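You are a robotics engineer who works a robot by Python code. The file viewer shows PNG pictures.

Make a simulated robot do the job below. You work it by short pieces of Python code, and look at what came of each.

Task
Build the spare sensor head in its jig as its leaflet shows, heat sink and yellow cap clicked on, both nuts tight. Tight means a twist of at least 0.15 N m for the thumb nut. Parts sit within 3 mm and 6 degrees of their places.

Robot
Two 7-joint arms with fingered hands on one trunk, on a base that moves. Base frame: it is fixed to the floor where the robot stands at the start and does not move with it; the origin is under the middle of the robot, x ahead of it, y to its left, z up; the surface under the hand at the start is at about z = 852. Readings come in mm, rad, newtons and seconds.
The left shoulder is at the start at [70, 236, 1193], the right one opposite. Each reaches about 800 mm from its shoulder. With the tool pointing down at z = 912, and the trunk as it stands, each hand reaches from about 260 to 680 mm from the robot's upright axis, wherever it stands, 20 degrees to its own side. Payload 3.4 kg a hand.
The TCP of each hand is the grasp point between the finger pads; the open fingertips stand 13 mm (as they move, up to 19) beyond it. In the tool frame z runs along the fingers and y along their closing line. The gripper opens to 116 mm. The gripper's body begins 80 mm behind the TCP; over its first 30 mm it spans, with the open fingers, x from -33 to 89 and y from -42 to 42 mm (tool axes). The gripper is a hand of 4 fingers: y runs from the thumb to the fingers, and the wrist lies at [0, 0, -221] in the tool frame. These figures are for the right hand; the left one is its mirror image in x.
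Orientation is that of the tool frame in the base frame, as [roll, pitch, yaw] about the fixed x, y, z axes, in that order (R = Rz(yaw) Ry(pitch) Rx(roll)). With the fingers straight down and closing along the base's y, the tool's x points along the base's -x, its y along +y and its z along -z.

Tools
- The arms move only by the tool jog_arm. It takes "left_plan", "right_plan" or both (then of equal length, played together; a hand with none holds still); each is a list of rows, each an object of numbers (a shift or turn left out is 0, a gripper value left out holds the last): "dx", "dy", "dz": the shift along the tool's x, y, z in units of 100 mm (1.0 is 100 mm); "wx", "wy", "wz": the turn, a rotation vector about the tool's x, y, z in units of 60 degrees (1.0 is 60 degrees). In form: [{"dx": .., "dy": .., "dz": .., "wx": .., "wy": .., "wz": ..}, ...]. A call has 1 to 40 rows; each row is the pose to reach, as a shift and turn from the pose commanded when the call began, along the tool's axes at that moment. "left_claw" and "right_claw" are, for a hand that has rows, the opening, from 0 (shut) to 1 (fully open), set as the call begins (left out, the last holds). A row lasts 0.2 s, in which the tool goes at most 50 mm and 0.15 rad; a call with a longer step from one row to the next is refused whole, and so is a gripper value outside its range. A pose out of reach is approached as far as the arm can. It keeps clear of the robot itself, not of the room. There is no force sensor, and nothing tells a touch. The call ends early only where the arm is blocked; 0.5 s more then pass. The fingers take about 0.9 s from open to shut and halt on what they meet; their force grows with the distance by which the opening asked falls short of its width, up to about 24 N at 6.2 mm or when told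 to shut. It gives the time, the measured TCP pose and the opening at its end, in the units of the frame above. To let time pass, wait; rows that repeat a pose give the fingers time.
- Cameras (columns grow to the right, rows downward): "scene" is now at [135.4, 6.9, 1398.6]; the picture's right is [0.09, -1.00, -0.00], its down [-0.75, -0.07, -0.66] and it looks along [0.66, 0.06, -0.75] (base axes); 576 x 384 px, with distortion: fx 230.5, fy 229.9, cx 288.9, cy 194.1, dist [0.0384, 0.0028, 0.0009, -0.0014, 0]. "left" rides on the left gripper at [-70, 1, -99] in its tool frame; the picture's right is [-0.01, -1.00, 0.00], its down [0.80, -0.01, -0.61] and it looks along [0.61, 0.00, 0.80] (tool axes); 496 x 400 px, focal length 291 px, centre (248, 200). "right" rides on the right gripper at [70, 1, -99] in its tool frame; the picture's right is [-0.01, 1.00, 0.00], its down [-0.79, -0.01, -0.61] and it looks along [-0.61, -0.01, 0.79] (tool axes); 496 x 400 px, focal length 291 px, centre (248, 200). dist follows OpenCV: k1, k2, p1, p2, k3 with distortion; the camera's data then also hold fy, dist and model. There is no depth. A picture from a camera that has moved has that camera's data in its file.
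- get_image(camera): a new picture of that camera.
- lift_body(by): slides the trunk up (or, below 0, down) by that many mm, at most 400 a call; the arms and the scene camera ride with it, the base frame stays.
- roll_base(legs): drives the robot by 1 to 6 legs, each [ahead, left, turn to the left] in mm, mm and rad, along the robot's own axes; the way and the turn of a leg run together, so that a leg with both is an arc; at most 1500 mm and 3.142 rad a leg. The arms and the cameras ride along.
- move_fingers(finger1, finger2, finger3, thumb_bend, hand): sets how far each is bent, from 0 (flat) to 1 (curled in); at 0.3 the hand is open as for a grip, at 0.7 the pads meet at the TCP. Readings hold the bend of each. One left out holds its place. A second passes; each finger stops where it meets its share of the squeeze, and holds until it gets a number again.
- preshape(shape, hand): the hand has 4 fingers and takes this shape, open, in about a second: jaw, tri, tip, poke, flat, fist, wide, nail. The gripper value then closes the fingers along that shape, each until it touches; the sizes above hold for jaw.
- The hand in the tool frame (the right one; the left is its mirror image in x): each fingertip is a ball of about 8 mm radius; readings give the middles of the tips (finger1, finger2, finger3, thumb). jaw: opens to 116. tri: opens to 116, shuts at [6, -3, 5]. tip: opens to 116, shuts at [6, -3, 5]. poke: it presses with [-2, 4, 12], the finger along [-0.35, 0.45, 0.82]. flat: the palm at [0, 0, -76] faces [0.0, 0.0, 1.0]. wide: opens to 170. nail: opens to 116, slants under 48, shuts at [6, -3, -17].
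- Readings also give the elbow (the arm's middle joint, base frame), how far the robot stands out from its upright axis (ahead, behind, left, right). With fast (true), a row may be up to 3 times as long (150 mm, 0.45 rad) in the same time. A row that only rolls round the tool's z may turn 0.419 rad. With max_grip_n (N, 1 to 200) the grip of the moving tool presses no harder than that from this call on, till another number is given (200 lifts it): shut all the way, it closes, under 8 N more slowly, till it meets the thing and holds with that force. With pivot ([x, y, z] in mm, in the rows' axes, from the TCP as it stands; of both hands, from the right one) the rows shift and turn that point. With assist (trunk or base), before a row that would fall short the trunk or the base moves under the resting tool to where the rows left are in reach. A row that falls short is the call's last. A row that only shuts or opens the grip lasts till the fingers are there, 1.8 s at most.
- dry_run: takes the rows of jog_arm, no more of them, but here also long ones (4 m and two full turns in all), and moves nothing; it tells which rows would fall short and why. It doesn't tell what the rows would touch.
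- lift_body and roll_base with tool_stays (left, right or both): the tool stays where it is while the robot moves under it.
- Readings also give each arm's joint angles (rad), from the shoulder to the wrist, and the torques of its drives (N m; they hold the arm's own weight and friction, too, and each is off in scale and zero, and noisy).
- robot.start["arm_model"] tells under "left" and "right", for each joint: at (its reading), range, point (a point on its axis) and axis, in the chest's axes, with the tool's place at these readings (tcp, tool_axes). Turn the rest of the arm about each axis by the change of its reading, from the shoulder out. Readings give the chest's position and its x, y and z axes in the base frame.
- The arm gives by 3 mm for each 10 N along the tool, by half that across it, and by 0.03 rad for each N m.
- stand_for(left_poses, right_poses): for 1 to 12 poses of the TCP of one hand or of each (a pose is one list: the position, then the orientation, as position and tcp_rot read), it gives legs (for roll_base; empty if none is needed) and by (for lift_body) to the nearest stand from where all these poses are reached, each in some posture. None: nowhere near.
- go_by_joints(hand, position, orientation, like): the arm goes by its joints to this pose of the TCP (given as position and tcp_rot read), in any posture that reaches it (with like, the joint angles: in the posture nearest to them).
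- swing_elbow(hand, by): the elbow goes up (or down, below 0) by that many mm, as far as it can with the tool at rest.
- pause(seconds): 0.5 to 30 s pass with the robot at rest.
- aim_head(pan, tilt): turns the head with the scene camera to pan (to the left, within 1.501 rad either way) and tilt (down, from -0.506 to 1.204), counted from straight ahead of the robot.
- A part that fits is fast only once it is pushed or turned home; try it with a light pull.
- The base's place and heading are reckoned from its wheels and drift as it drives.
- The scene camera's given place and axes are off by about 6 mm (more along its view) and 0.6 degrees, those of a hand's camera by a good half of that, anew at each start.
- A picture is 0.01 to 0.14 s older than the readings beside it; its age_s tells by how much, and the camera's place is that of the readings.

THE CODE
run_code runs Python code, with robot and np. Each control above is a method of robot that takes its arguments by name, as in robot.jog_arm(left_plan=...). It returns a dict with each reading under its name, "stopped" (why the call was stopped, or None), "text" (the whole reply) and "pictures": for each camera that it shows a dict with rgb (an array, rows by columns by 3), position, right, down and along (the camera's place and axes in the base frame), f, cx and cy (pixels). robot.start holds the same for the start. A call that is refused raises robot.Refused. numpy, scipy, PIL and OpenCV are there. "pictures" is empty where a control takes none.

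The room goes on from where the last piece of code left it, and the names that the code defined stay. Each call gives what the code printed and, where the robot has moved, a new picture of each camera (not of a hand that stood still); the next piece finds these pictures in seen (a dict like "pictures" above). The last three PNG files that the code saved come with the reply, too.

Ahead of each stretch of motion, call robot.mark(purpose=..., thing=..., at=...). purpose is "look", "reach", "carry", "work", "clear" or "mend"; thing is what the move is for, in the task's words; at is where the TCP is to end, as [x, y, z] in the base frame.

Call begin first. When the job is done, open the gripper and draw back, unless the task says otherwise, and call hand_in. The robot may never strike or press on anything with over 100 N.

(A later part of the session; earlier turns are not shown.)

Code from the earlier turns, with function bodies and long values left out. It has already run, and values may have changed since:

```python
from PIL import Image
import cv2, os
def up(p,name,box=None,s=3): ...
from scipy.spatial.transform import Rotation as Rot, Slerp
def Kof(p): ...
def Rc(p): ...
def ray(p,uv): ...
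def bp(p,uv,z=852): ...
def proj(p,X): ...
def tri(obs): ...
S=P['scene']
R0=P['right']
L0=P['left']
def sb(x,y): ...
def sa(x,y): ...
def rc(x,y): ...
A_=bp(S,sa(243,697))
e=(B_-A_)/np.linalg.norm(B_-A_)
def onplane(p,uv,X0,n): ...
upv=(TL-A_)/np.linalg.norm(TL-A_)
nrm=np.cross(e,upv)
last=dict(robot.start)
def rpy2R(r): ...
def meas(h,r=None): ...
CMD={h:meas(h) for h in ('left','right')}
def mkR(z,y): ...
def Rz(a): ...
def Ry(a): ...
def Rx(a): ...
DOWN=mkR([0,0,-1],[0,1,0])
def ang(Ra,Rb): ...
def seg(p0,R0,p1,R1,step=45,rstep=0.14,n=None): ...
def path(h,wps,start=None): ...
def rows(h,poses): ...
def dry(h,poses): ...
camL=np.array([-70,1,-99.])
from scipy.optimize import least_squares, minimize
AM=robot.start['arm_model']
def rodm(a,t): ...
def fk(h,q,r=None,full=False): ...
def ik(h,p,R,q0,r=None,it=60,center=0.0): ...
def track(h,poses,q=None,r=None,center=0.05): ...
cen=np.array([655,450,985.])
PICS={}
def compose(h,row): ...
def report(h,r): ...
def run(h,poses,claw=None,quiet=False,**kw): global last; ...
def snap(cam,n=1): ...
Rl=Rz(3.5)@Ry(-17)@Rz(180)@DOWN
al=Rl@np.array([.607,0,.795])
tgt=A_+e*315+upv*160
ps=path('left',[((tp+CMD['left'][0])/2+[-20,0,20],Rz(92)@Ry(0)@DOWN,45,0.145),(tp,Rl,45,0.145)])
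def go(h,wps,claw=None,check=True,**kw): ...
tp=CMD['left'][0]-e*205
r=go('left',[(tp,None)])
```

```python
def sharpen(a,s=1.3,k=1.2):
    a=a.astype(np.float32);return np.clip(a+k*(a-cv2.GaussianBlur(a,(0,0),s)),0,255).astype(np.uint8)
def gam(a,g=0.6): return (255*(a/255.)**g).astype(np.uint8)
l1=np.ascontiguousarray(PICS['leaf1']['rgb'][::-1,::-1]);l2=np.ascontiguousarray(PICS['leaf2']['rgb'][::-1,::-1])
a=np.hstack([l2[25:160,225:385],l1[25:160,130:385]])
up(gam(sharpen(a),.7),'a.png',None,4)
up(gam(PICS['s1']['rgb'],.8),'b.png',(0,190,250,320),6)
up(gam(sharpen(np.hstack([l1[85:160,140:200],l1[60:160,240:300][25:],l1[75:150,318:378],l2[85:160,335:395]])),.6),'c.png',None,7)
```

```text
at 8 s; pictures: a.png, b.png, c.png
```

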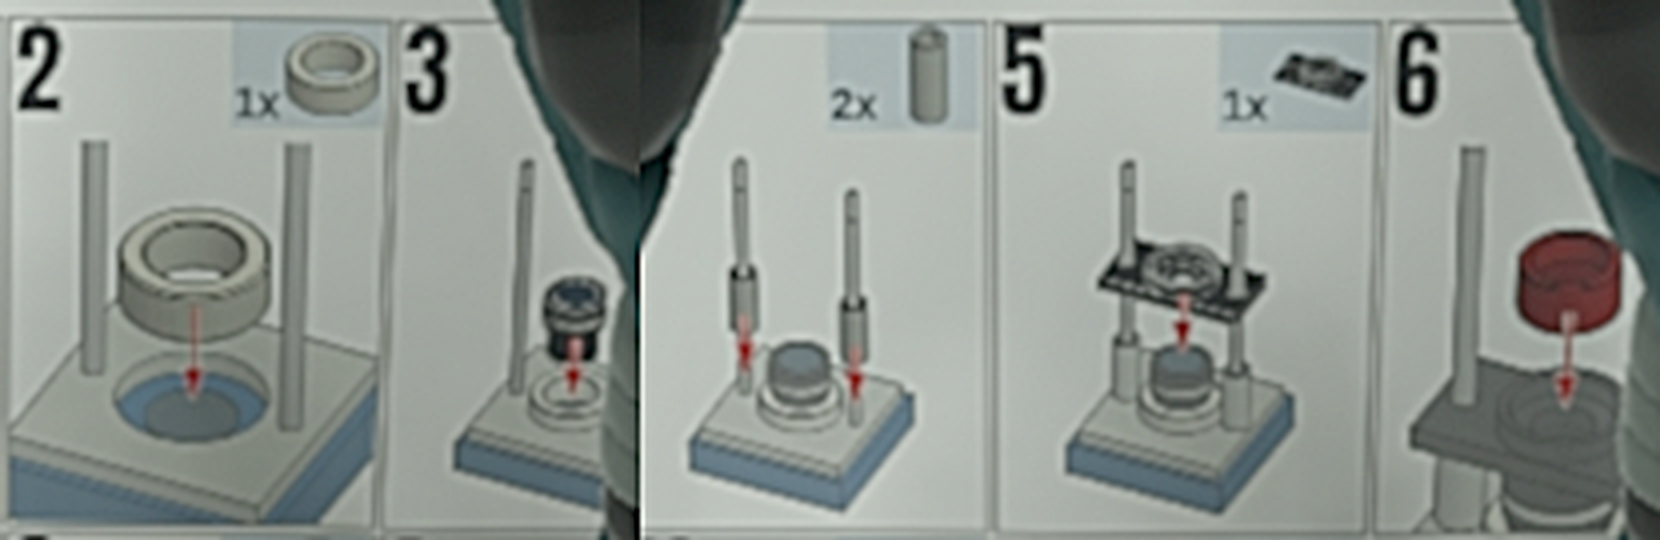

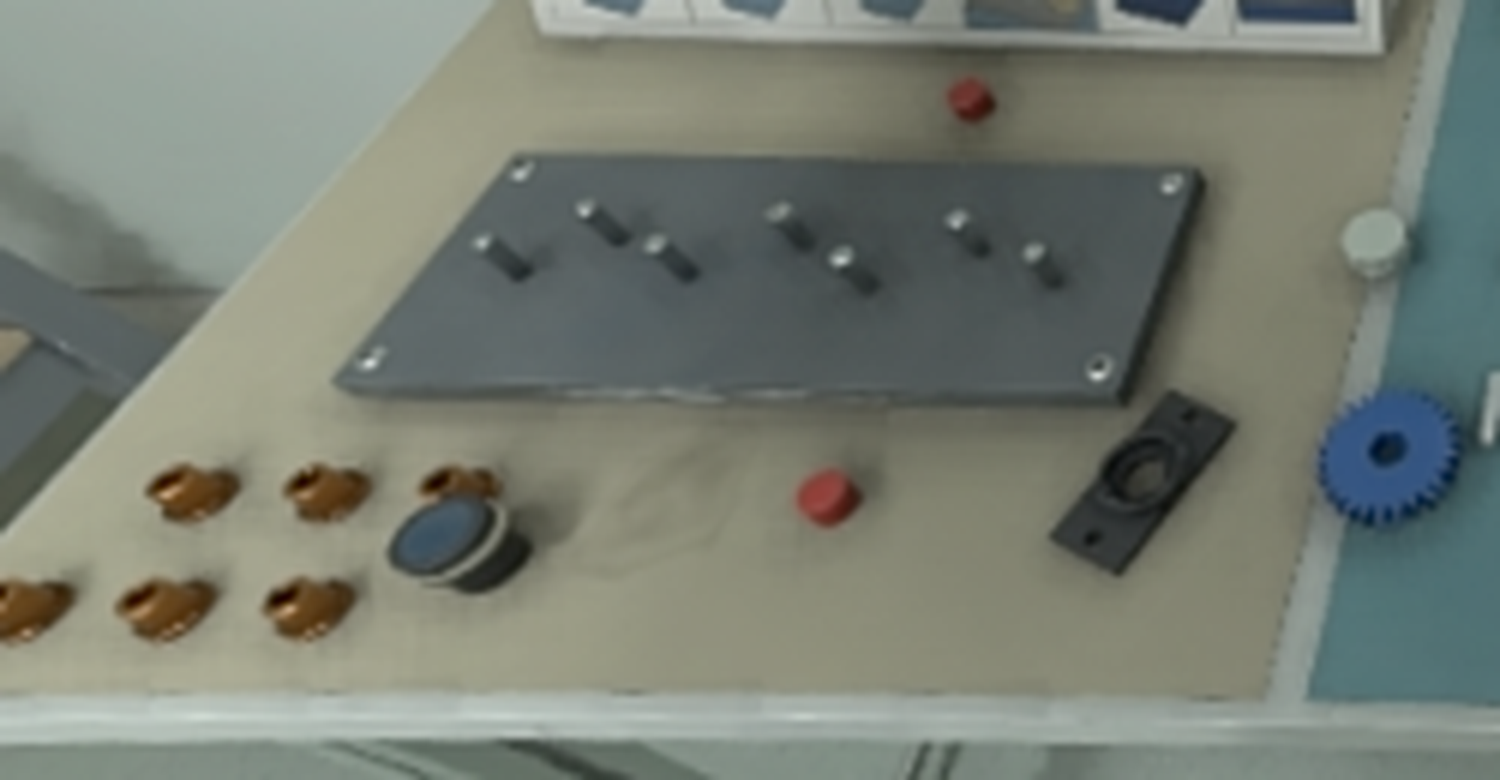

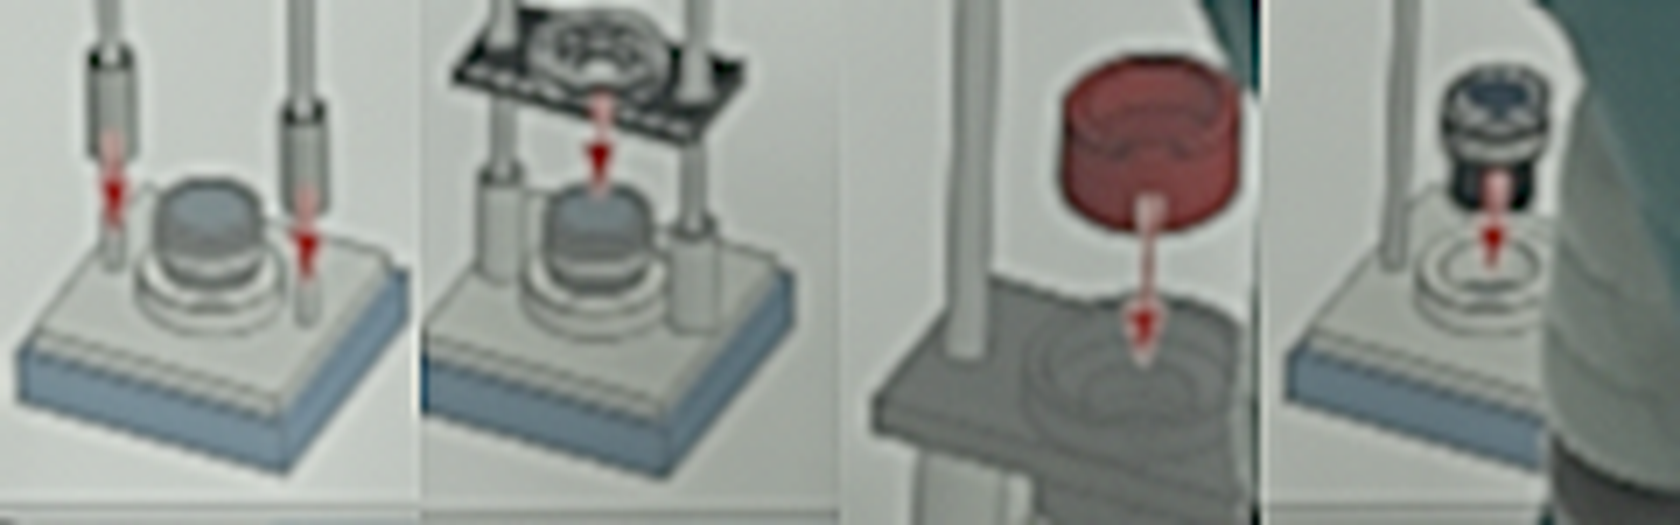

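```python
PICS['r0']=snap('right',8)
def sideL(th,yaw=2.8): return Rz(yaw)@Rx(-th)@Rz(90)@DOWN
Rs=sideL(68)
PINL=np.array([19.2,0,9.])
ringp=np.array([403,19,862.])
tp=ringp+[0,12,95]-Rs@PINL
ps=path('left',[(tp,Rs,42,0.14)])
print(len(ps),track('left',ps))
q,_=track('left',ps)
for P_ in [ringp,[448,-76,1000],[448,-76,875]]:
    q,ep,ea=ik('left',np.array(P_)-Rs@PINL,Rs,q);print(q,ep,ea,fk('left',q,None,True)[2][[3,5]])
print(dry('left',ps))
```

```text
13 (array([ 1.01,  1.1 , -1.47,  1.99, -0.71,  0.57,  0.12]), np.float64(8.781318915375296e-13))
[ 0.8   0.93 -1.46  1.75 -0.65  0.56 -0.16] 1.2564206834013017e-06 6.226056150348058e-09 [[ 205.72  440.19 1064.4 ]
 [ 392.18  239.56  930.49]]
[ 1.29  0.73 -1.62  1.82 -0.81  0.44  0.43] 2.3113310213208506e-08 1.3773078608496528e-10 [[ 282.47  400.27 1128.71]
 [ 437.18  144.55 1068.5 ]]
[ 0.93  0.61 -1.52  1.55 -0.76  0.49  0.05] 3.8947179756933694e-08 1.7926827821046535e-10 [[ 263.87  371.46 1050.39]
 [ 437.18  144.56  943.49]]
every row is in reach
left fingertips at the last pose, as now bent (base frame): [[336.0, 47.0, 923.0], [336.0, 33.0, 959.0], [468.0, 39.0, 959.0], [467.0, 53.0, 924.0]]
at 8 s; pictures: scene
```

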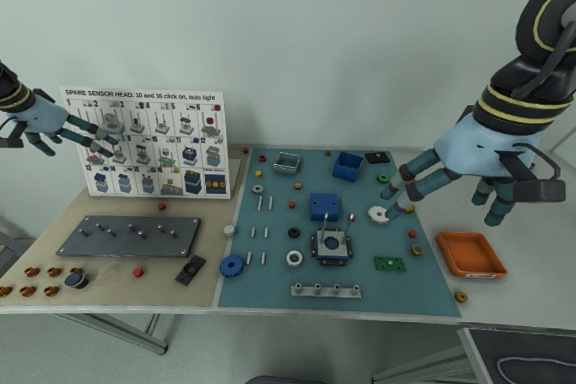

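```python
def sideL(th,yaw=2.8): return Rz(yaw)@Rx(-th)@Rz(-90)@DOWN
rng=np.random.default_rng(0)
def margin(h,q):
    rg=np.array(AM[h]['range']);return np.minimum(q-rg[:,0],rg[:,1]-q).min()
def allik(h,p,R,n=60,r=None):
    rg=np.array(AM[h]['range']);out=[]
    for i in range(n):
        q,ep,ea=ik(h,p,R,rng.uniform(rg[:,0],rg[:,1]),r,it=80)
        if ep<.5 and ea<.005: out.append(q)
    return sorted(out,key=lambda q:fk(h,q,r,True)[2][3][2])
Rs=sideL(68)
print(last['left_joint angles'])
for P_ in [ringp,[448,-76,875]]:
    print(P_)
    for q in allik('left',np.array(P_)-Rs@PINL,Rs): print(q,round(margin('left',q),2),fk('left',q,None,True)[2][3])
```

```text
[1.766, 1.133, -1.663, 0.986, -1.517, 1.389, 1.475]
[403.  19. 862.]
[-0.02 -0.05 -0.01  1.84 -2.    1.62 -2.89] 0.11 [ 91.86 225.43 918.41]
[-0.02 -0.1   0.03  1.84 -2.04  1.67 -2.91] 0.09 [ 91.99 212.19 919.37]
[-0.02 -0.13  0.05  1.84 -2.07  1.69 -2.93] 0.08 [ 92.28 204.64 920.22]
[-0.02 -0.17  0.08  1.84  1.03 -1.73  0.2 ] 0.23 [ 92.99 193.16 921.96]
[-0.01 -0.24  0.13  1.84 -2.17  1.78 -2.98] 0.02 [ 94.91 175.48 925.69]
[-0.01 -0.24  0.13  1.84 -2.17  1.78 -2.98] 0.02 [ 94.92 175.48 925.69]
[-0.01 -0.24  0.13  1.84 -2.17  1.78 -2.98] 0.02 [ 94.92 175.48 925.69]
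[-0.01 -0.24  0.13  1.84 -2.17  1.78 -2.98] 0.02 [ 94.92 175.48 925.69]
[-0.01 -0.26  0.14  1.84  0.96 -1.79  0.15] 0.14 [ 95.4  171.71 926.66]
[ 0.01 -0.38  0.23  1.84  0.84 -1.88  0.08] 0.02 [101.08 142.21 936.51]
[ 0.01 -0.38  0.23  1.84  0.84 -1.88  0.08] 0.02 [101.08 142.21 936.51]
[ 0.19  0.64 -0.57  1.85  1.69 -0.99  0.35] 0.67 [135.46 388.35 971.32]
[ 0.3   0.75 -0.74  1.84 -1.32  0.86 -2.82] 0.18 [152.4  410.33 994.25]
[ 0.55  0.89 -1.07  1.85  2.07 -0.67  0.22] 0.67 [ 181.81  434.06 1034.99]
[ 0.57  0.89 -1.09  1.84 -1.06  0.66 -2.93] 0.07 [ 183.52  434.95 1037.34]
[ 0.65  0.92 -1.2   1.84 -0.97  0.62 -2.98] 0.02 [ 191.92  438.8  1049.15]
[ 0.65  0.92 -1.2   1.84 -0.97  0.62 -2.98] 0.02 [ 191.92  438.8  1049.15]
[ 1.07  0.95 -1.7   1.85  2.65 -0.46 -0.17] 0.22 [ 227.91  443.54 1100.41]
[ 1.2   0.93 -1.85  1.85  2.84 -0.44 -0.32] 0.02 [ 239.13  441.15 1116.61]
[ 1.2   0.93 -1.85  1.85  2.84 -0.44 -0.32] 0.02 [ 239.13  441.15 1116.61]
[ 1.2   0.93 -1.85  1.85  2.84 -0.44 -0.32] 0.02 [ 239.13  441.15 1116.61]
[ 1.25  0.92 -1.92  1.84 -0.2   0.43  2.75] 0.25 [ 244.15  439.46 1123.87]
[ 1.39  0.88 -2.09  1.84  0.05  0.42  2.55] 0.45 [ 256.89  433.35 1142.46]
[ 1.5   0.83 -2.23  1.84 -2.84 -0.44 -0.79] 0.02 [ 268.87  424.98 1160.12]
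[ 1.5   0.83 -2.24  1.84 -2.84 -0.44 -0.79] 0.02 [ 268.93  424.93 1160.21]
[ 1.5   0.83 -2.24  1.84 -2.84 -0.44 -0.79] 0.02 [ 268.93  424.93 1160.22]
[ 1.5   0.83 -2.24  1.84 -2.84 -0.44 -0.79] 0.02 [ 269.07  424.81 1160.43]
[ 1.5   0.83 -2.24  1.84 -2.83 -0.44 -0.8 ] 0.03 [ 269.43  424.52 1160.96]
[ 1.55  0.8  -2.3   1.84 -2.73 -0.45 -0.88] 0.14 [ 274.64  419.93 1168.68]
[ 1.61  0.76 -2.38  1.84 -2.59 -0.48 -0.98] 0.18 [ 281.8   412.61 1179.36]
[ 1.63  0.75 -2.4   1.84  0.59  0.49  2.13] 0.16 [ 283.92  410.21 1182.5 ]
[448, -76, 875]
[ 0.2  -0.04 -0.29  1.62  1.12 -1.36  0.38] 0.36 [150.41 218.89 930.11]
[ 0.17 -0.14 -0.21  1.62 -2.11  1.44 -2.81] 0.19 [143.83 194.36 931.13]
[ 0.17 -0.17 -0.19  1.62 -2.14  1.46 -2.82] 0.18 [142.36 187.86 931.9 ]
[ 0.24  0.07 -0.39  1.62  1.22 -1.26  0.42] 0.47 [159.51 245.27 932.45]
[ 0.24  0.07 -0.39  1.62 -1.92  1.26 -2.72] 0.28 [159.57 245.34 932.47]
[ 0.16 -0.22 -0.14  1.62  0.95 -1.5   0.29] 0.18 [139.47 173.27 934.36]
[ 0.28  0.16 -0.48  1.62  1.3  -1.18  0.45] 0.56 [168.81 267.2  937.4 ]
[ 0.15 -0.33 -0.05  1.62  0.85 -1.58  0.23] 0.07 [135.94 147.65 941.26]
[ 0.15 -0.34 -0.04  1.62 -2.3   1.59 -2.92] 0.06 [135.84 146.31 941.72]
[ 0.15 -0.38 -0.01  1.62  0.81 -1.61  0.2 ] 0.02 [135.04 136.86 945.19]
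[ 0.15 -0.38 -0.    1.62  0.8  -1.61  0.2 ] 0.02 [134.99 136.12 945.48]
[ 0.15 -0.38 -0.    1.62  0.8  -1.61  0.2 ] 0.02 [134.99 136.12 945.48]
[ 0.38  0.31 -0.66  1.62  1.46 -1.01  0.48] 0.71 [189.37 304.87 953.82]
[ 0.45  0.38 -0.76  1.62 -1.6   0.93 -2.65] 0.35 [200.74 321.16 965.18]
[ 0.62  0.51 -1.02  1.62 -1.39  0.74 -2.67] 0.33 [227.65 350.16 997.  ]
[ 0.79  0.58 -1.24  1.62 -1.18  0.6  -2.74] 0.26 [ 249.42  364.88 1027.18]
[ 0.84  0.59 -1.31  1.62 -1.12  0.57 -2.77] 0.23 [ 255.38  367.58 1036.13]
[ 0.85  0.59 -1.32  1.62 -1.1   0.56 -2.77] 0.23 [ 256.39  367.98 1037.68]
[ 0.96  0.61 -1.45  1.62 -0.95  0.49 -2.86] 0.15 [ 267.83  371.26 1055.78]
[ 1.02  0.61 -1.54  1.62  2.31 -0.45  0.22] 0.56 [ 274.96  372.12 1067.71]
[ 1.07  0.61 -1.6   1.62 -0.75  0.43 -2.98] 0.02 [ 279.51  372.13 1075.55]
[ 1.07  0.61 -1.6   1.62 -0.75  0.43 -2.98] 0.02 [ 279.65  372.12 1075.81]
[ 1.07  0.61 -1.6   1.62 -0.75  0.43 -2.98] 0.02 [ 279.65  372.12 1075.81]
[ 1.16  0.61 -1.72  1.62  2.6  -0.38  0.02] 0.26 [ 289.08  370.71 1092.86]
[ 1.26  0.59 -1.84  1.62  2.84 -0.36 -0.16] 0.02 [ 297.86  367.39 1109.73]
[ 1.26  0.59 -1.84  1.62  2.84 -0.36 -0.16] 0.02 [ 297.86  367.39 1109.73]
[ 1.26  0.59 -1.84  1.62  2.84 -0.36 -0.16] 0.02 [ 297.86  367.39 1109.73]
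[ 1.26  0.59 -1.84  1.62 -0.3   0.36  2.98] 0.03 [ 297.96  367.33 1109.91]
[ 1.32  0.57 -1.93  1.62 -0.1   0.35  2.83] 0.18 [ 304.04  363.66 1122.29]
[ 1.34  0.57 -1.95  1.62 -0.04  0.34  2.78] 0.23 [ 305.92  362.26 1126.27]
[ 1.4   0.54 -2.02  1.62  0.14  0.35  2.64] 0.36 [ 310.8   357.97 1136.89]
[ 1.45  0.52 -2.09  1.62 -2.84 -0.36 -0.62] 0.02 [ 315.2   353.14 1146.97]
[ 1.45  0.52 -2.09  1.62 -2.84 -0.36 -0.63] 0.02 [ 315.31  353.01 1147.22]
[ 1.45  0.52 -2.1   1.62 -2.83 -0.36 -0.63] 0.04 [ 315.58  352.68 1147.86]
[ 1.53  0.47 -2.21  1.62 -2.56 -0.39 -0.83] 0.3 [ 322.66  342.19 1165.44]
[ 1.55  0.46 -2.23  1.62  0.62  0.4   2.28] 0.33 [ 323.8   340.12 1168.43]
[ 1.55  0.46 -2.23  1.62 -2.51 -0.4  -0.86] 0.33 [ 324.01  339.72 1169.03]
[ 1.6   0.42 -2.3   1.62 -2.37 -0.43 -0.96] 0.26 [ 327.85  331.57 1179.8 ]
at 8 s; pictures: none, as the robot has not moved
```

```python
def handpts(h,w=116):
    s=1 if h=='right' else -1
    y=w/2+16
    P=[[x,sy*y,13] for x in(-27,27) for sy in(-1,1)]+[[x,sy*max(y,55),-35] for x in(-30,30) for sy in(-1,1)]+[[x,sy*42,z] for x in(-33,33) for sy in(-1,1) for z in(-80,-123)]+[[s*89,sy*15,z] for sy in(-1,1) for z in(-80,-125)]+[[0,0,-221]]
    return np.array(P,float)
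def jpath(h,q0,q1,n=12):
    for t in np.linspace(0,1,n+1):
        p,R=fk(h,q0+(q1-q0)*t);H=handpts(h)@R.T+p
        print(round(t,2),p,'z',R[:,2],'minz',H[:,2].min().round(),'leaf',((H[H[:,1]>200]-A_)@nrm).min().round() if (H[:,1]>200).any() else None,'miny',H[:,1].min().round())
tp=ringp+[0,12,95]-Rs@PINL
q0=np.array(last['left_joint angles'])
q1,ep,ea=ik('left',tp,Rs,[0.7,0.95,-1.2,1.95,2.15,-0.6,0.15]);print(q1,ep,ea,fk('left',q1,None,True)[2][3])
jpath('left',q0,q1)
ps=path('left',[(tp,Rs,42,0.14)]);print(len(ps),track('left',ps));print(dry('left',ps))
ps=path('left',[(tp,Rs,142,0.3),(ringp-Rs@PINL,),([403,19,1010]-Rs@PINL,),([448,-76,1010]-Rs@PINL,),([448,-76,872]-Rs@PINL,)]);print(dry('left',ps))
```

```text
[ 0.84  1.06 -1.18  2.05  2.17 -0.65  0.41] 1.9794641131145896e-07 6.078306765870539e-10 [ 192.69  464.46 1095.62]
0.0 [ 568.13  549.96 1040.99] z [ 0.29  0.01 -0.96] minz 1020.0 leaf 69.0 miny 474.0
0.08 [ 606.34  452.72 1039.89] z [ 0.42 -0.29 -0.86] minz 998.0 leaf 22.0 miny 378.0
0.17 [ 627.95  365.23 1058.74] z [ 0.5  -0.56 -0.67] minz 999.0 leaf 5.0 miny 295.0
0.25 [ 639.44  298.   1089.47] z [ 0.54 -0.73 -0.43] minz 1018.0 leaf 7.0 miny 234.0
0.33 [ 647.46  254.85 1120.45] z [ 0.59 -0.79 -0.19] minz 1043.0 leaf 15.0 miny 199.0
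0.42 [ 655.85  232.42 1139.75] z [ 0.65 -0.76 -0.01] minz 1060.0 leaf 18.0 miny 186.0
0.5 [ 663.82  221.88 1138.7 ] z [ 0.73 -0.68  0.07] minz 1058.0 leaf 15.0 miny 187.0
0.58 [ 666.11  212.19 1114.84] z [ 0.8  -0.6   0.03] minz 1037.0 leaf 9.0 miny 176.0
0.67 [ 654.98  193.91 1073.1 ] z [ 0.81 -0.57 -0.09] minz 993.0 leaf 45.0 miny 148.0
0.75 [ 623.34  162.4  1024.79] z [ 0.75 -0.61 -0.25] minz 948.0 leaf 64.0 miny 111.0
0.83 [567.96 119.34 984.54] z [ 0.59 -0.7  -0.39] minz 918.0 leaf 107.0 miny 69.0
0.92 [491.55  72.26 966.1 ] z [ 0.34 -0.83 -0.45] minz 917.0 leaf 161.0 miny 30.0
1.0 [402.94  32.15 978.17] z [ 0.05 -0.93 -0.37] minz 948.0 leaf 273.0 miny 6.0
15 (array([ 1.84,  0.96, -2.32,  2.05,  0.14,  0.43,  2.68]), np.float64(1.6227644093593733e-12))
every row is in reach
left fingertips at the last pose, as now bent (base frame): [[469.0, 24.0, 995.0], [468.0, 39.0, 959.0], [336.0, 32.0, 959.0], [337.0, 18.0, 994.0]]
every row is in reach
left fingertips at the last pose, as now bent (base frame): [[514.0, -83.0, 910.0], [513.0, -68.0, 875.0], [381.0, -75.0, 874.0], [382.0, -89.0, 909.0]]
at 8 s; pictures: scene
```

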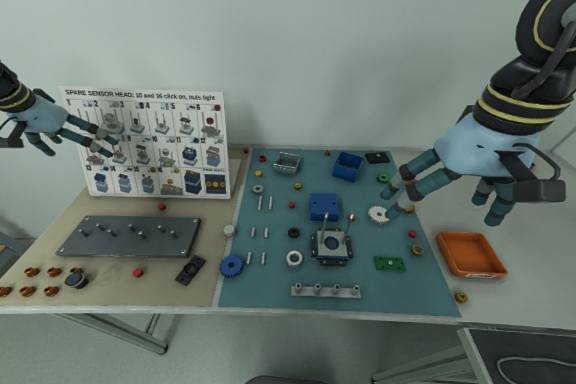

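```python
robot.mark(purpose='reach',thing='ring (step 2)',at=(ringp-Rs@PINL).tolist())
r=go('left',[(tp,Rs,42,0.14)],claw=0.55)
print(r['left_joint angles'],r['left_fingertips'],r['left_bend'],r['left_elbow'])
PICS['l_ring1']=snap('left',8);PICS['s2']=snap('scene',4)
up(sharpen(PICS['l_ring1']['rgb']),'a.png',None,3)
up(PICS['s2'],'b.png',(100,130,380,330),5)
```

```text
t=11.3 left pos [400.8  34.5 977.3] d_cmd [-2.14  2.35 -0.87] rot err(deg) [ 0.29 -0.19 -0.04] w=63.2 stopped=None
[1.648, 1.061, -2.096, 2.073, -0.23, 0.438, 2.978] [[-19.1, 39.0, 5.0], [19.5, 40.0, 5.2], [19.4, -40.6, 5.7], [-19.2, -39.5, 4.0]] [0.48, 0.48, 0.48, 0.48] [227.0, 462.0, 1191.3]
at 11 s; pictures: scene, left, a.png, b.png
```

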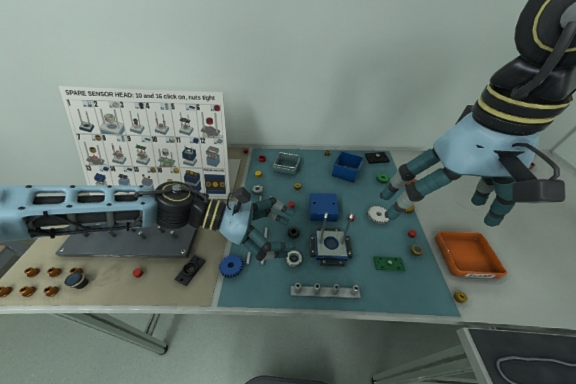

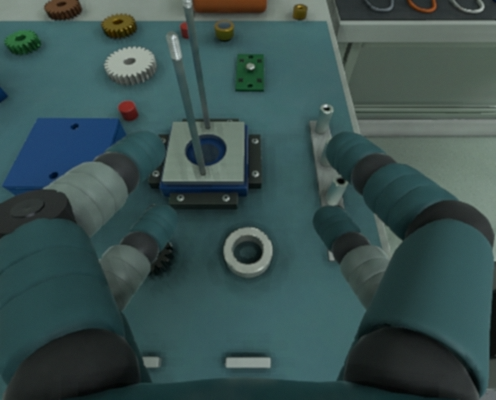

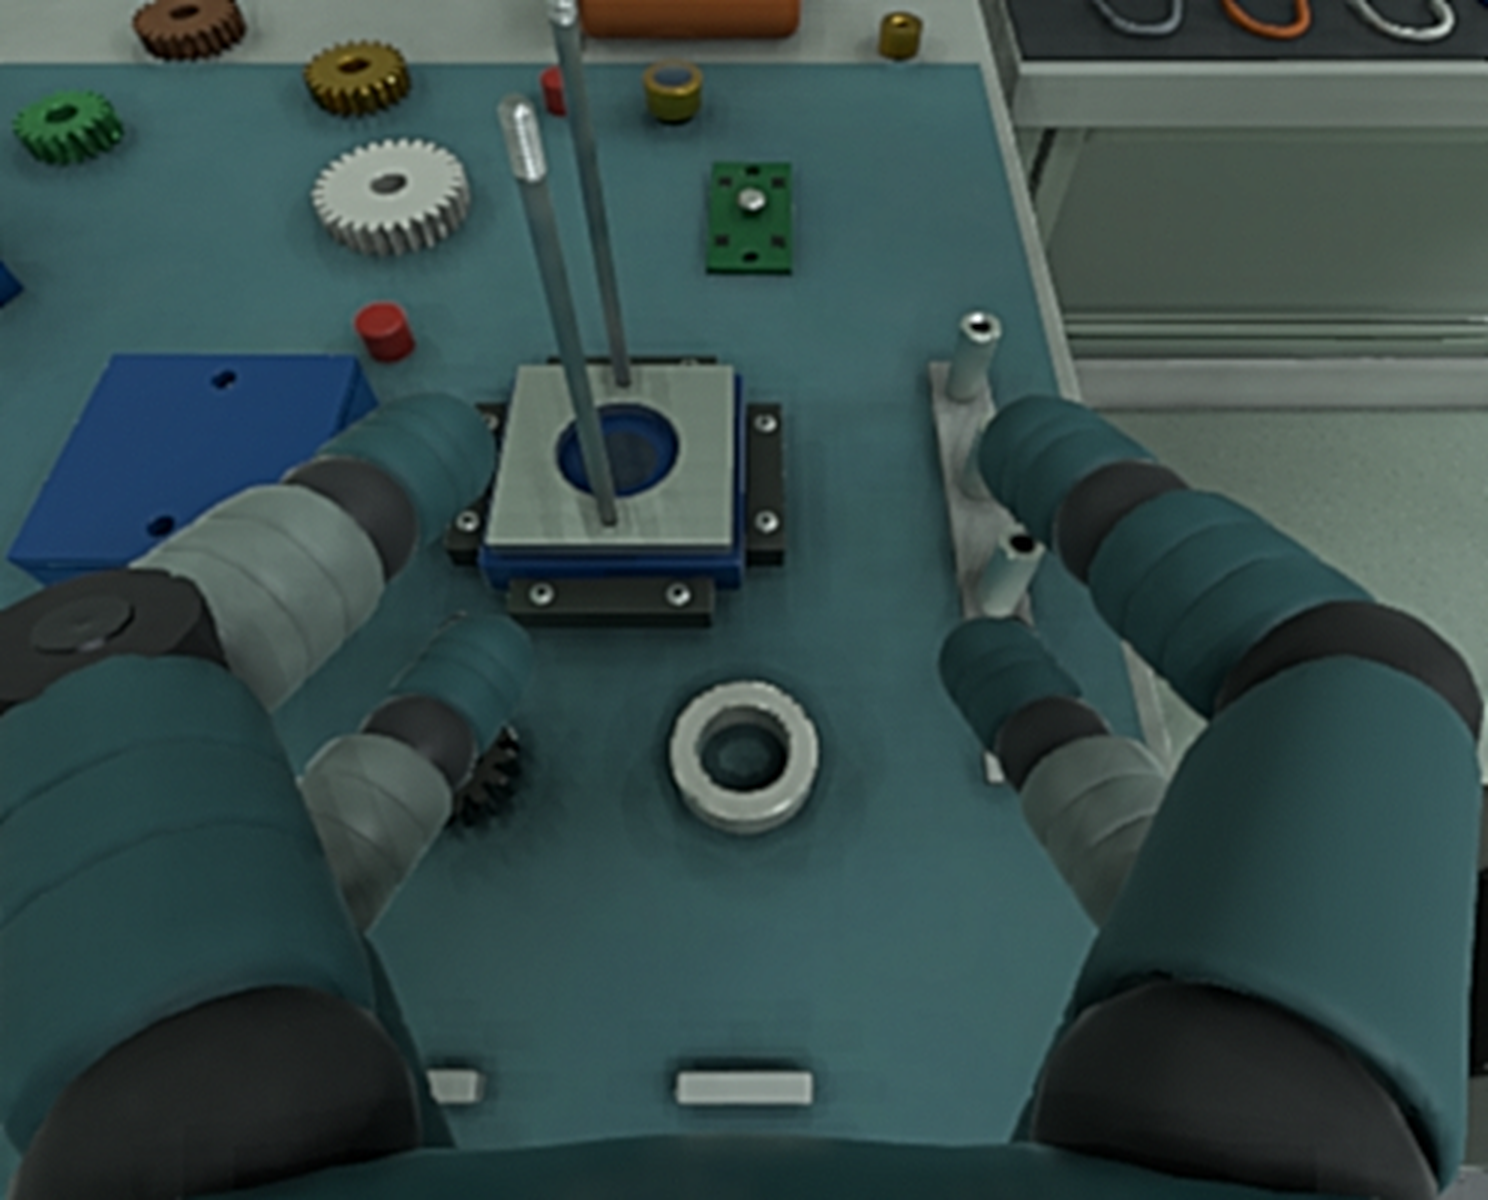

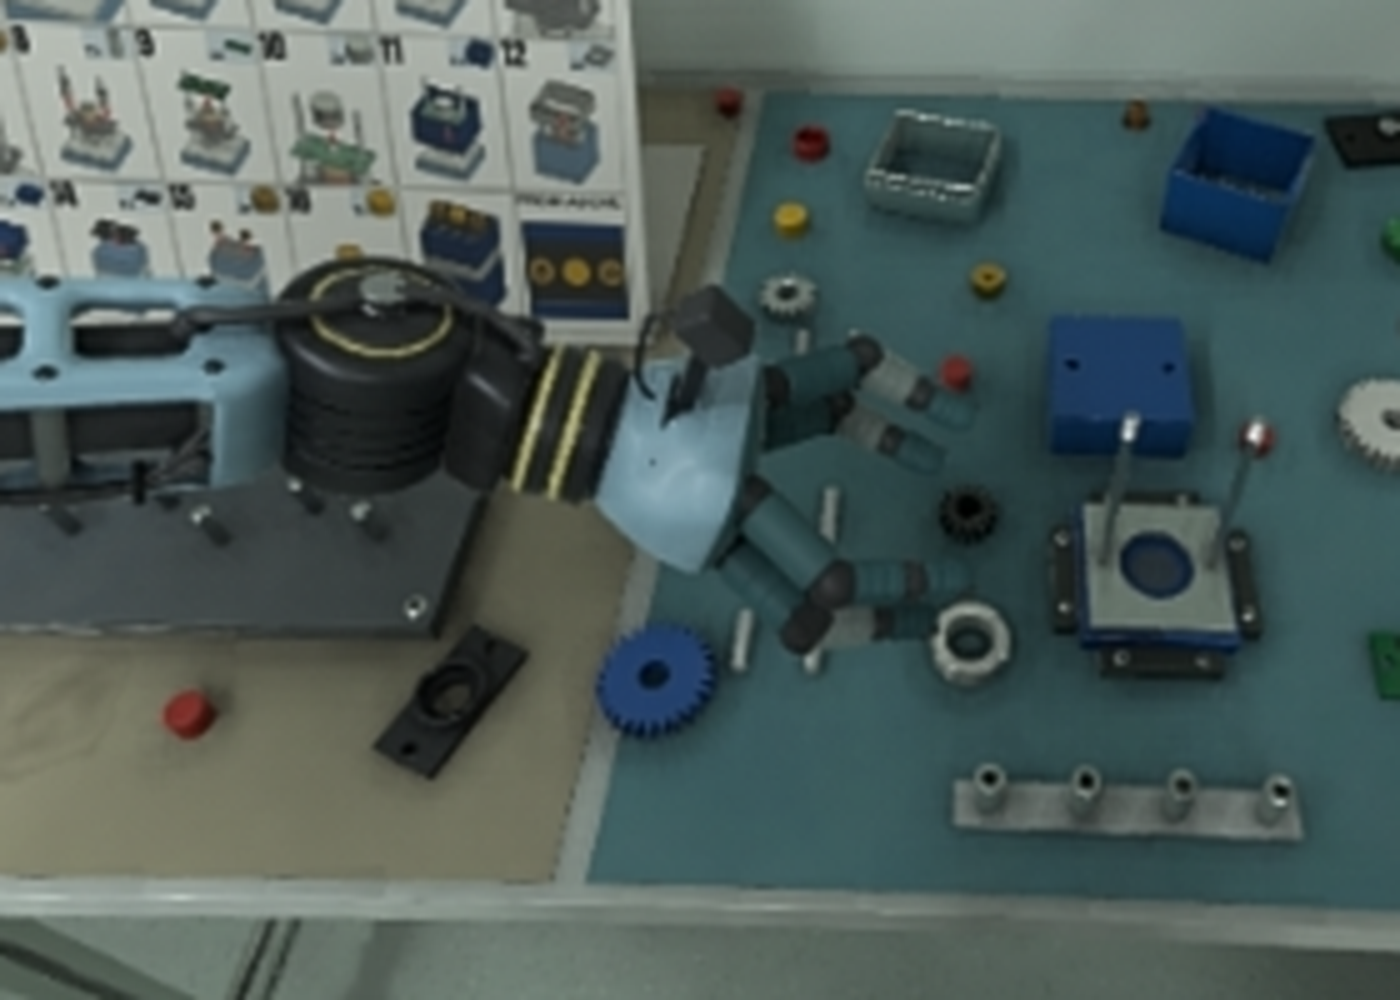

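```python
OFF={'scene':np.zeros(6),'left':np.zeros(6),'right':np.zeros(6)}
def tag(p,cam,r=None):
    p['cam']=cam;return p
for k,c in [('leaf1','left'),('leaf2','left'),('l_ring1','left'),('s1','scene'),('s2','scene'),('r0','right')]: PICS[k]['cam']=c
PICS['R0']=tag(dict(R0),'right');PICS['S0']=tag(dict(S),'scene');PICS['L0']=tag(dict(L0),'left')
def orth(M):
    U,_,V=np.linalg.svd(M);return U@V
def cor(p,off=None,d=None):
    o=OFF[p['cam']] if off is None else off
    if d is None: d=p.get('delta')
    R=orth(Rc(p));pos=np.array(p['position'])+R@o[:3];R=R@Rot.from_rotvec(o[3:]).as_matrix()
    if d is not None: pos=pos+d[:3];R=Rot.from_rotvec(d[3:]).as_matrix()@R
    q=dict(p);q.update(position=pos,right=R[:,0],down=R[:,1],along=R[:,2]);return q
def blob(p,uv,rad,sign):
    g=p['rgb'].astype(float).mean(2)*sign;u,v=uv
    for it in range(6):
        x0,y0=int(round(u)),int(round(v));k=int(np.ceil(rad*1.7))+1
        ys,xs=np.mgrid[y0-k:y0+k+1,x0-k:x0+k+1];ys=ys.clip(0,g.shape[0]-1);xs=xs.clip(0,g.shape[1]-1)
        d=np.hypot(xs-u,ys-v);G=g[ys,xs];bg=np.median(G[(d>rad*1.2)&(d<rad*1.7+1)])
        w=np.clip(G-bg,0,None)*np.clip(rad*1.25-d+.5,0,1);w=np.clip(w-.2*w.max(),0,.5*w.max())
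        u,v=(w*xs).sum()/w.sum(),(w*ys).sum()/w.sum()
    return np.array([u,v])
def show(p,name,box=None,s=4,pts=(),curves=(),g=0.75,sh=True):
    a=p['rgb'];a=sharpen(a) if sh and p.get('cam')=='left' else a
    im=Image.fromarray(gam(a,g));box=box or (0,0,im.width,im.height);box=tuple(int(b) for b in box)
    im=np.array(im.crop(box).resize(((box[2]-box[0])*s,(box[3]-box[1])*s),Image.BICUBIC))
    T=lambda uv:((np.array(uv,float)+.5-np.array(box[:2]))*s-.5)
    for uv in pts:
        x,y=T(uv);cv2.drawMarker(im,(int(round(x)),int(round(y))),(255,0,0),cv2.MARKER_CROSS,9,1)
    cols=[(255,0,0),(255,255,0),(0,255,0),(255,0,255),(0,255,255),(255,128,0)]
    for i,c in enumerate(curves):
        for x,y in T(np.atleast_2d(c)):
            if abs(x)<1e4 and abs(y)<1e4: cv2.circle(im,(int(round(x*16)),int(round(y*16))),14,cols[i%6],-1,cv2.LINE_AA,4)
    if name: Image.fromarray(im).save(name)
    return im
show(PICS['l_ring1'],'a.png',(140,90,300,290),7)
show(PICS['r0'],'b.png',(280,50,440,190),8)
```

```text
at 11 s; pictures: a.png, b.png
```

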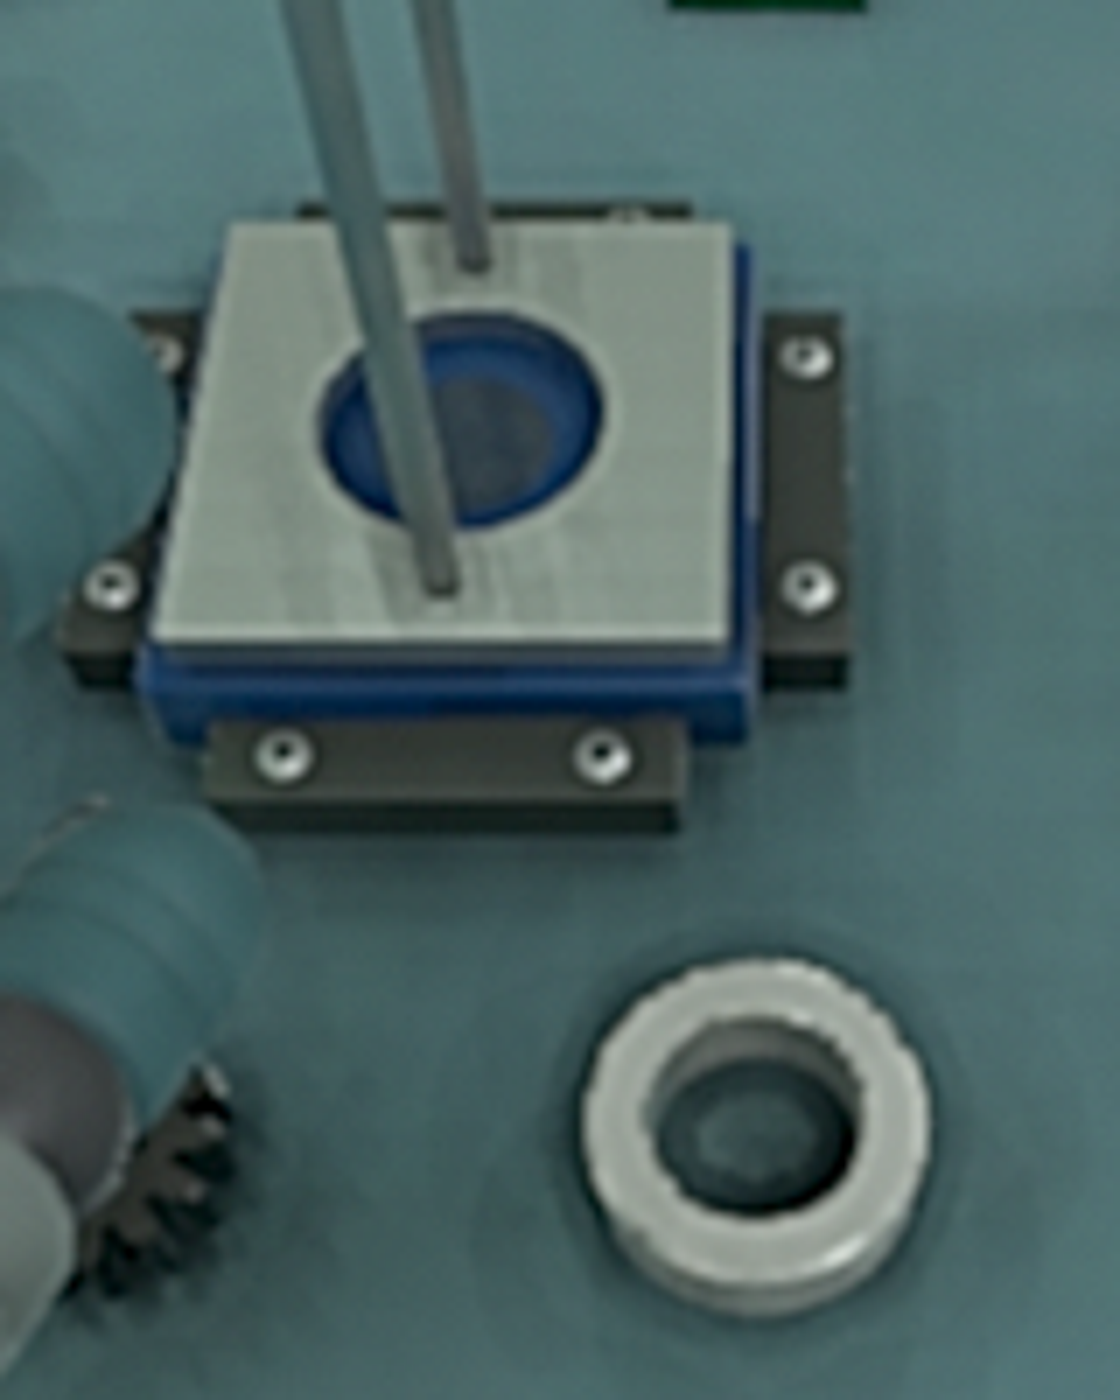

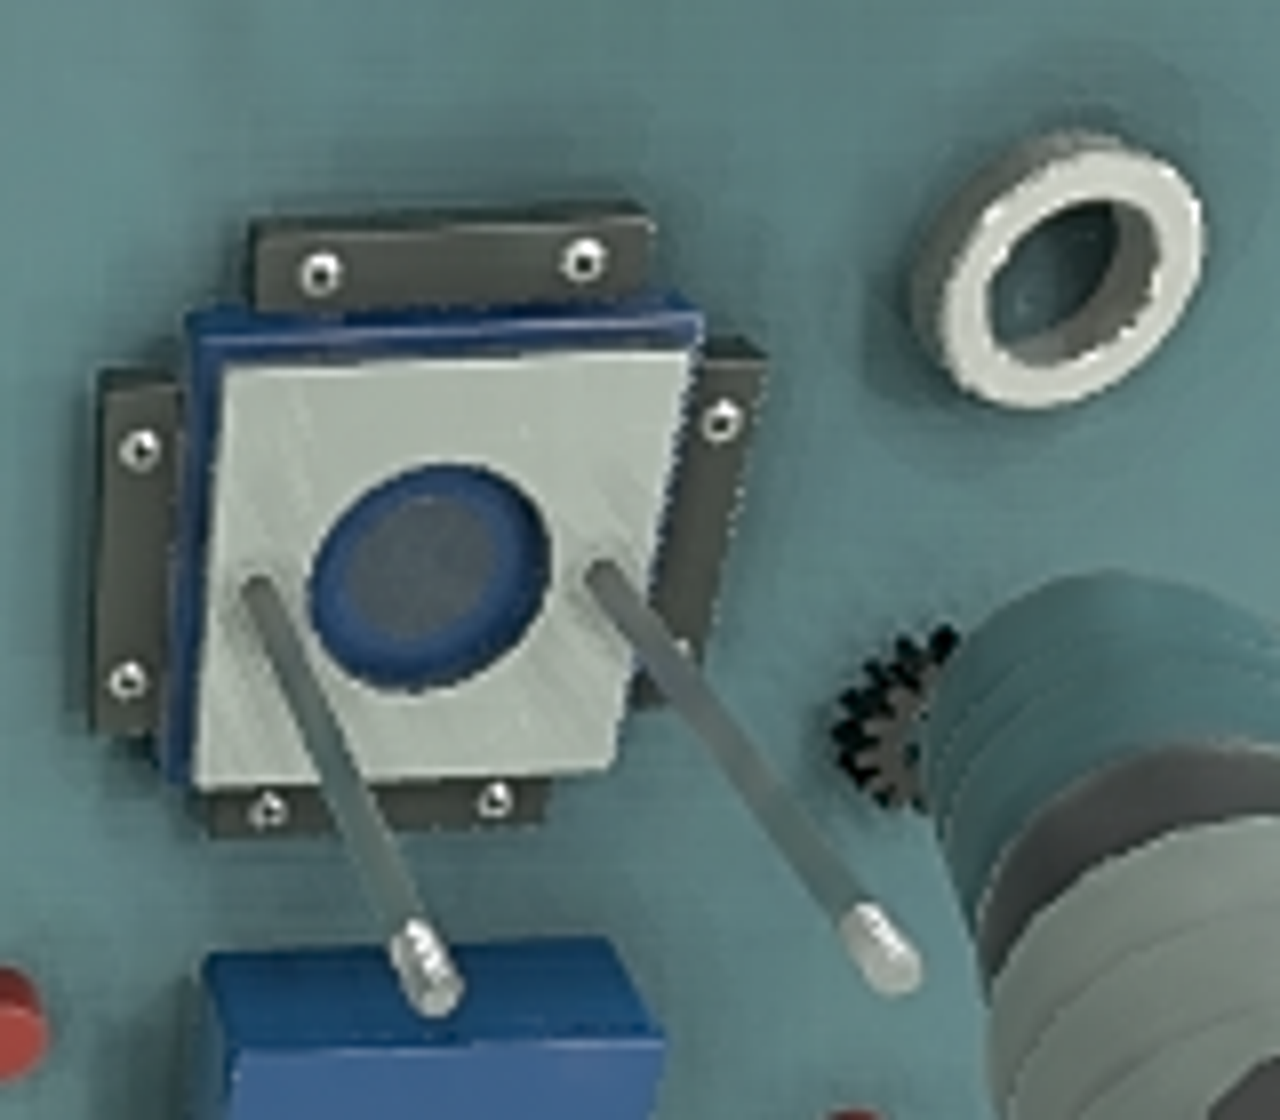

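```python
def px(box,s): return lambda x,y:(box[0]+x/s-.5,box[1]+y/s-.5)
la=px((140,90),7);rb=px((280,50),8);l3=px((0,0),3);s5=px((200,130),5)
OBS=[]  # (picture, landmark, uv)
def add(pic,f,d):
    for k,v in d.items(): OBS.append((pic,k,np.array(f(*v))))
# corners: n=near(-x) f=far(+x) l=+y r=-y
add('l_ring1',la,dict(c_nr=(730,224),c_fr=(232,222),c_fl=(152,640),c_nl=(727,642),s_nr=(806,355),s_nl=(808,585),s_ln=(603,752),s_lf=(284,751),s_fl=(112,583),ring=(756,1119)))
add('r0',rb,dict(c_nr=(225,368),c_fr=(194,790),c_fl=(610,768),c_nl=(692,350),s_nr=(322,275),s_nl=(584,262),s_ln=(722,422),s_rn=(141,451),s_rf=(128,682),s_fr=(268,811),s_fl=(496,801),ring=(1073,279)))
add('l_ring1',l3,dict(p_r=(753,171),p_l=(750,257),lid_r=(224,379),lid_l=(161,525),sp1=(981,325),sp3=(1022,542),wg=(388,183),yg=(354,66),gg=(62,114),bg=(184,12),sens=(674,76),nutR=(902,21),red1=(382,321)))
add('R0',l3,dict(p_r=(607,273),p_l=(739,270),lid_r=(946,606),lid_l=(1057,603),sp1=(935,65),sp2=(1058,58),sp3=(1185,50),sp4=(1312,43),wg=(686,567),yg=(533,625),gg=(630,769),bg=(481,746),sens=(509,372),nutR=(294,96),red1=(841,537),nutL=(1103,699),s_nr=(964,250),s_nl=(1062,246),s_ln=(1114,306),s_rn=(895,317),s_rf=(891,404)))
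add('s1',s5,dict(c_nr=(735,632),c_fr=(719,506),c_fl=(585,505),c_nl=(585,629),s_nr=(706,662),s_nl=(624,660),s_ln=(567,609),s_lf=(564,539),s_rf=(741,542),ring=(472,640),lid_r=(670,368),lid_l=(574,364),sp1=(783,790),sp2=(685,786),sp3=(589,781),sp4=(492,778),wg=(898,419),gg=(918,237),sens=(1090,595),nutR=(1310,831),nutL=(490,277)))
def BA(OBS,zprior={},verbose=True,fixoff=()):
    pics=sorted({o[0] for o in OBS});names=sorted({o[1] for o in OBS})
    cams=['scene','left','right']
    X0={}
    for n in names:
        ob=[(cor(PICS[p]),uv) for p,k,uv in OBS if k==n]
        X0[n]=tri(ob)[0] if len(ob)>1 else bp(*ob[0],860)
    x0=np.r_[np.concatenate([OFF[c] for c in cams]),np.zeros(6*len(pics)),np.concatenate([X0[n] for n in names])]
    sig={'scene':np.r_[4,4,6,[.008]*3],'left':np.r_[2,2,3,[.005]*3],'right':np.r_[2,2,3,[.005]*3]}
    def f(x):
        off={c:x[6*i:6*i+6] for i,c in enumerate(cams)};D=x[18:18+6*len(pics)].reshape(-1,6);X=dict(zip(names,x[18+6*len(pics):].reshape(-1,3)))
        res=[]
        for i,pn in enumerate(pics):
            p=cor(PICS[pn],off[PICS[pn]['cam']],D[i]);ob=[(k,uv) for q,k,uv in OBS if q==pn]
            res.append(((proj(p,[X[k] for k,_ in ob])-np.array([uv for _,uv in ob]))/0.35).ravel())
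        res+=[off[c]/sig[c] for c in cams]+[(D/np.r_[[.5]*3,[.0015]*3]).ravel()]
        cz=np.array([X[k][2] for k in names if k[:2]=='c_']);sz=np.array([X[k][2] for k in names if k[:2]=='s_'])
        res+=[(cz-cz.mean())/.1,(sz-sz.mean())/.2]
        return np.concatenate(res)
    s=least_squares(f,x0,loss='soft_l1',x_scale='jac');x=s.x
    for i,c in enumerate(cams): OFF[c]=x[6*i:6*i+6].copy();print(c,OFF[c][:3],np.degrees(OFF[c][3:]))
    for i,pn in enumerate(pics): PICS[pn]['delta']=x[18+6*i:24+6*i].copy()
    X=dict(zip(names,x[18+6*len(pics):].reshape(-1,3)))
    if verbose:
        for n in names: print(n,X[n],[(p,np.round(proj(cor(PICS[p]),X[n])-uv,1).tolist()) for p,k,uv in OBS if k==n])
    return X
LM=BA(OBS)
```

```text
scene [-0.22 -0.78  1.35] [-0.04  0.41  0.55]
left [ 0.54  0.25 -0.66] [-0.05 -0.09  0.17]
right [-0.42  0.16  0.69] [-0.03  0.2  -0.17]
bg [ 696.92 -354.84  854.01] [('l_ring1', [0.1, 0.0]), ('R0', [0.0, 0.1])]
c_fl [479.48 -39.24 868.21] [('l_ring1', [0.1, -0.2]), ('r0', [0.2, 0.1]), ('s1', [-0.1, -0.1])]
c_fr [ 482.74 -110.99  868.23] [('l_ring1', [-0.2, 0.0]), ('r0', [-0.0, -0.2]), ('s1', [0.0, 0.4])]
c_nl [407.82 -42.45 868.23] [('l_ring1', [-0.2, 0.0]), ('r0', [0.1, -0.5]), ('s1', [1.4, -0.2])]
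c_nr [ 411.18 -114.07  868.23] [('l_ring1', [0.2, 0.2]), ('r0', [-0.0, 0.4]), ('s1', [0.5, 0.1])]
gg [ 715.53 -263.3   856.14] [('l_ring1', [-0.1, -0.0]), ('R0', [0.0, -0.2]), ('s1', [0.1, -0.1])]
lid_l [565.09 -31.97 881.68] [('l_ring1', [-0.1, -0.0]), ('R0', [-0.0, -0.0]), ('s1', [-0.1, 0.2])]
lid_r [567.56 -87.63 880.94] [('l_ring1', [0.0, 0.0]), ('R0', [0.0, 0.1]), ('s1', [0.0, 0.1])]
nutL [653.63  20.3  859.37] [('R0', [-0.0, -0.0]), ('s1', [0.0, -0.0])]
nutR [ 343.13 -357.26  858.27] [('l_ring1', [0.4, 0.1]), ('R0', [0.0, 0.2]), ('s1', [0.1, -0.0])]
p_l [ 409.21 -191.68  850.81] [('l_ring1', [-0.0, -0.0]), ('R0', [0.0, -0.0])]
p_r [ 410.49 -248.15  850.1 ] [('l_ring1', [0.1, 0.0]), ('R0', [-0.0, 0.1])]
red1 [ 540.4  -140.66  857.8 ] [('l_ring1', [0.0, 0.0]), ('R0', [-0.0, 0.0])]
ring [400.83  17.13 860.16] [('l_ring1', [0.2, 0.0]), ('r0', [-0.1, 0.3]), ('s1', [-0.3, 0.0])]
s_fl [490.47 -54.37 858.58] [('l_ring1', [-0.0, -0.2]), ('r0', [0.2, -0.0])]
s_fr [492.23 -95.15 858.62] [('r0', [0.0, -0.0])]
s_lf [463.17 -29.4  858.63] [('l_ring1', [0.0, 0.1]), ('s1', [0.2, -0.0])]
s_ln [422.76 -31.21 858.65] [('l_ring1', [0.1, 0.2]), ('r0', [-0.1, -0.1]), ('R0', [-0.0, 0.1]), ('s1', [0.2, -0.2])]
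s_nl [397.87 -58.71 858.61] [('l_ring1', [0.0, -0.0]), ('r0', [-0.1, -0.1]), ('R0', [0.1, -0.0]), ('s1', [-0.1, -0.4])]
s_nr [399.53 -98.9  858.62] [('l_ring1', [0.2, 0.0]), ('r0', [-0.1, -0.1]), ('R0', [-0.1, 0.2]), ('s1', [-0.2, -0.2])]
s_rf [ 467.32 -122.49  858.63] [('r0', [0.1, 0.1]), ('R0', [-0.1, 0.1]), ('s1', [-0.1, 0.4])]
s_rn [ 426.99 -124.37  858.62] [('r0', [-0.1, -0.0]), ('R0', [0.1, 0.0])]
sens [ 448.23 -293.35  864.31] [('l_ring1', [-0.4, -0.1]), ('R0', [0.0, -0.3]), ('s1', [-0.0, 0.1])]
sp1 [ 331.46 -123.48  881.51] [('l_ring1', [-0.1, -0.0]), ('R0', [0.0, -0.2]), ('s1', [-0.0, -0.1])]
sp2 [329.85 -81.23 880.44] [('R0', [-0.0, -0.0]), ('s1', [-0.0, -0.0])]
sp3 [327.56 -38.7  881.68] [('l_ring1', [-0.1, -0.1]), ('R0', [0.0, -0.0]), ('s1', [-0.2, 0.3])]
sp4 [325.7    3.39 882.57] [('R0', [0.0, 0.0]), ('s1', [0.0, 0.1])]
wg [ 559.   -220.81  857.51] [('l_ring1', [0.1, 0.0]), ('R0', [-0.1, 0.1]), ('s1', [-0.2, -0.0])]
yg [ 597.63 -306.88  856.82] [('l_ring1', [-0.1, -0.0]), ('R0', [-0.0, -0.1])]
at 11 s; pictures: none, as the robot has not moved
```

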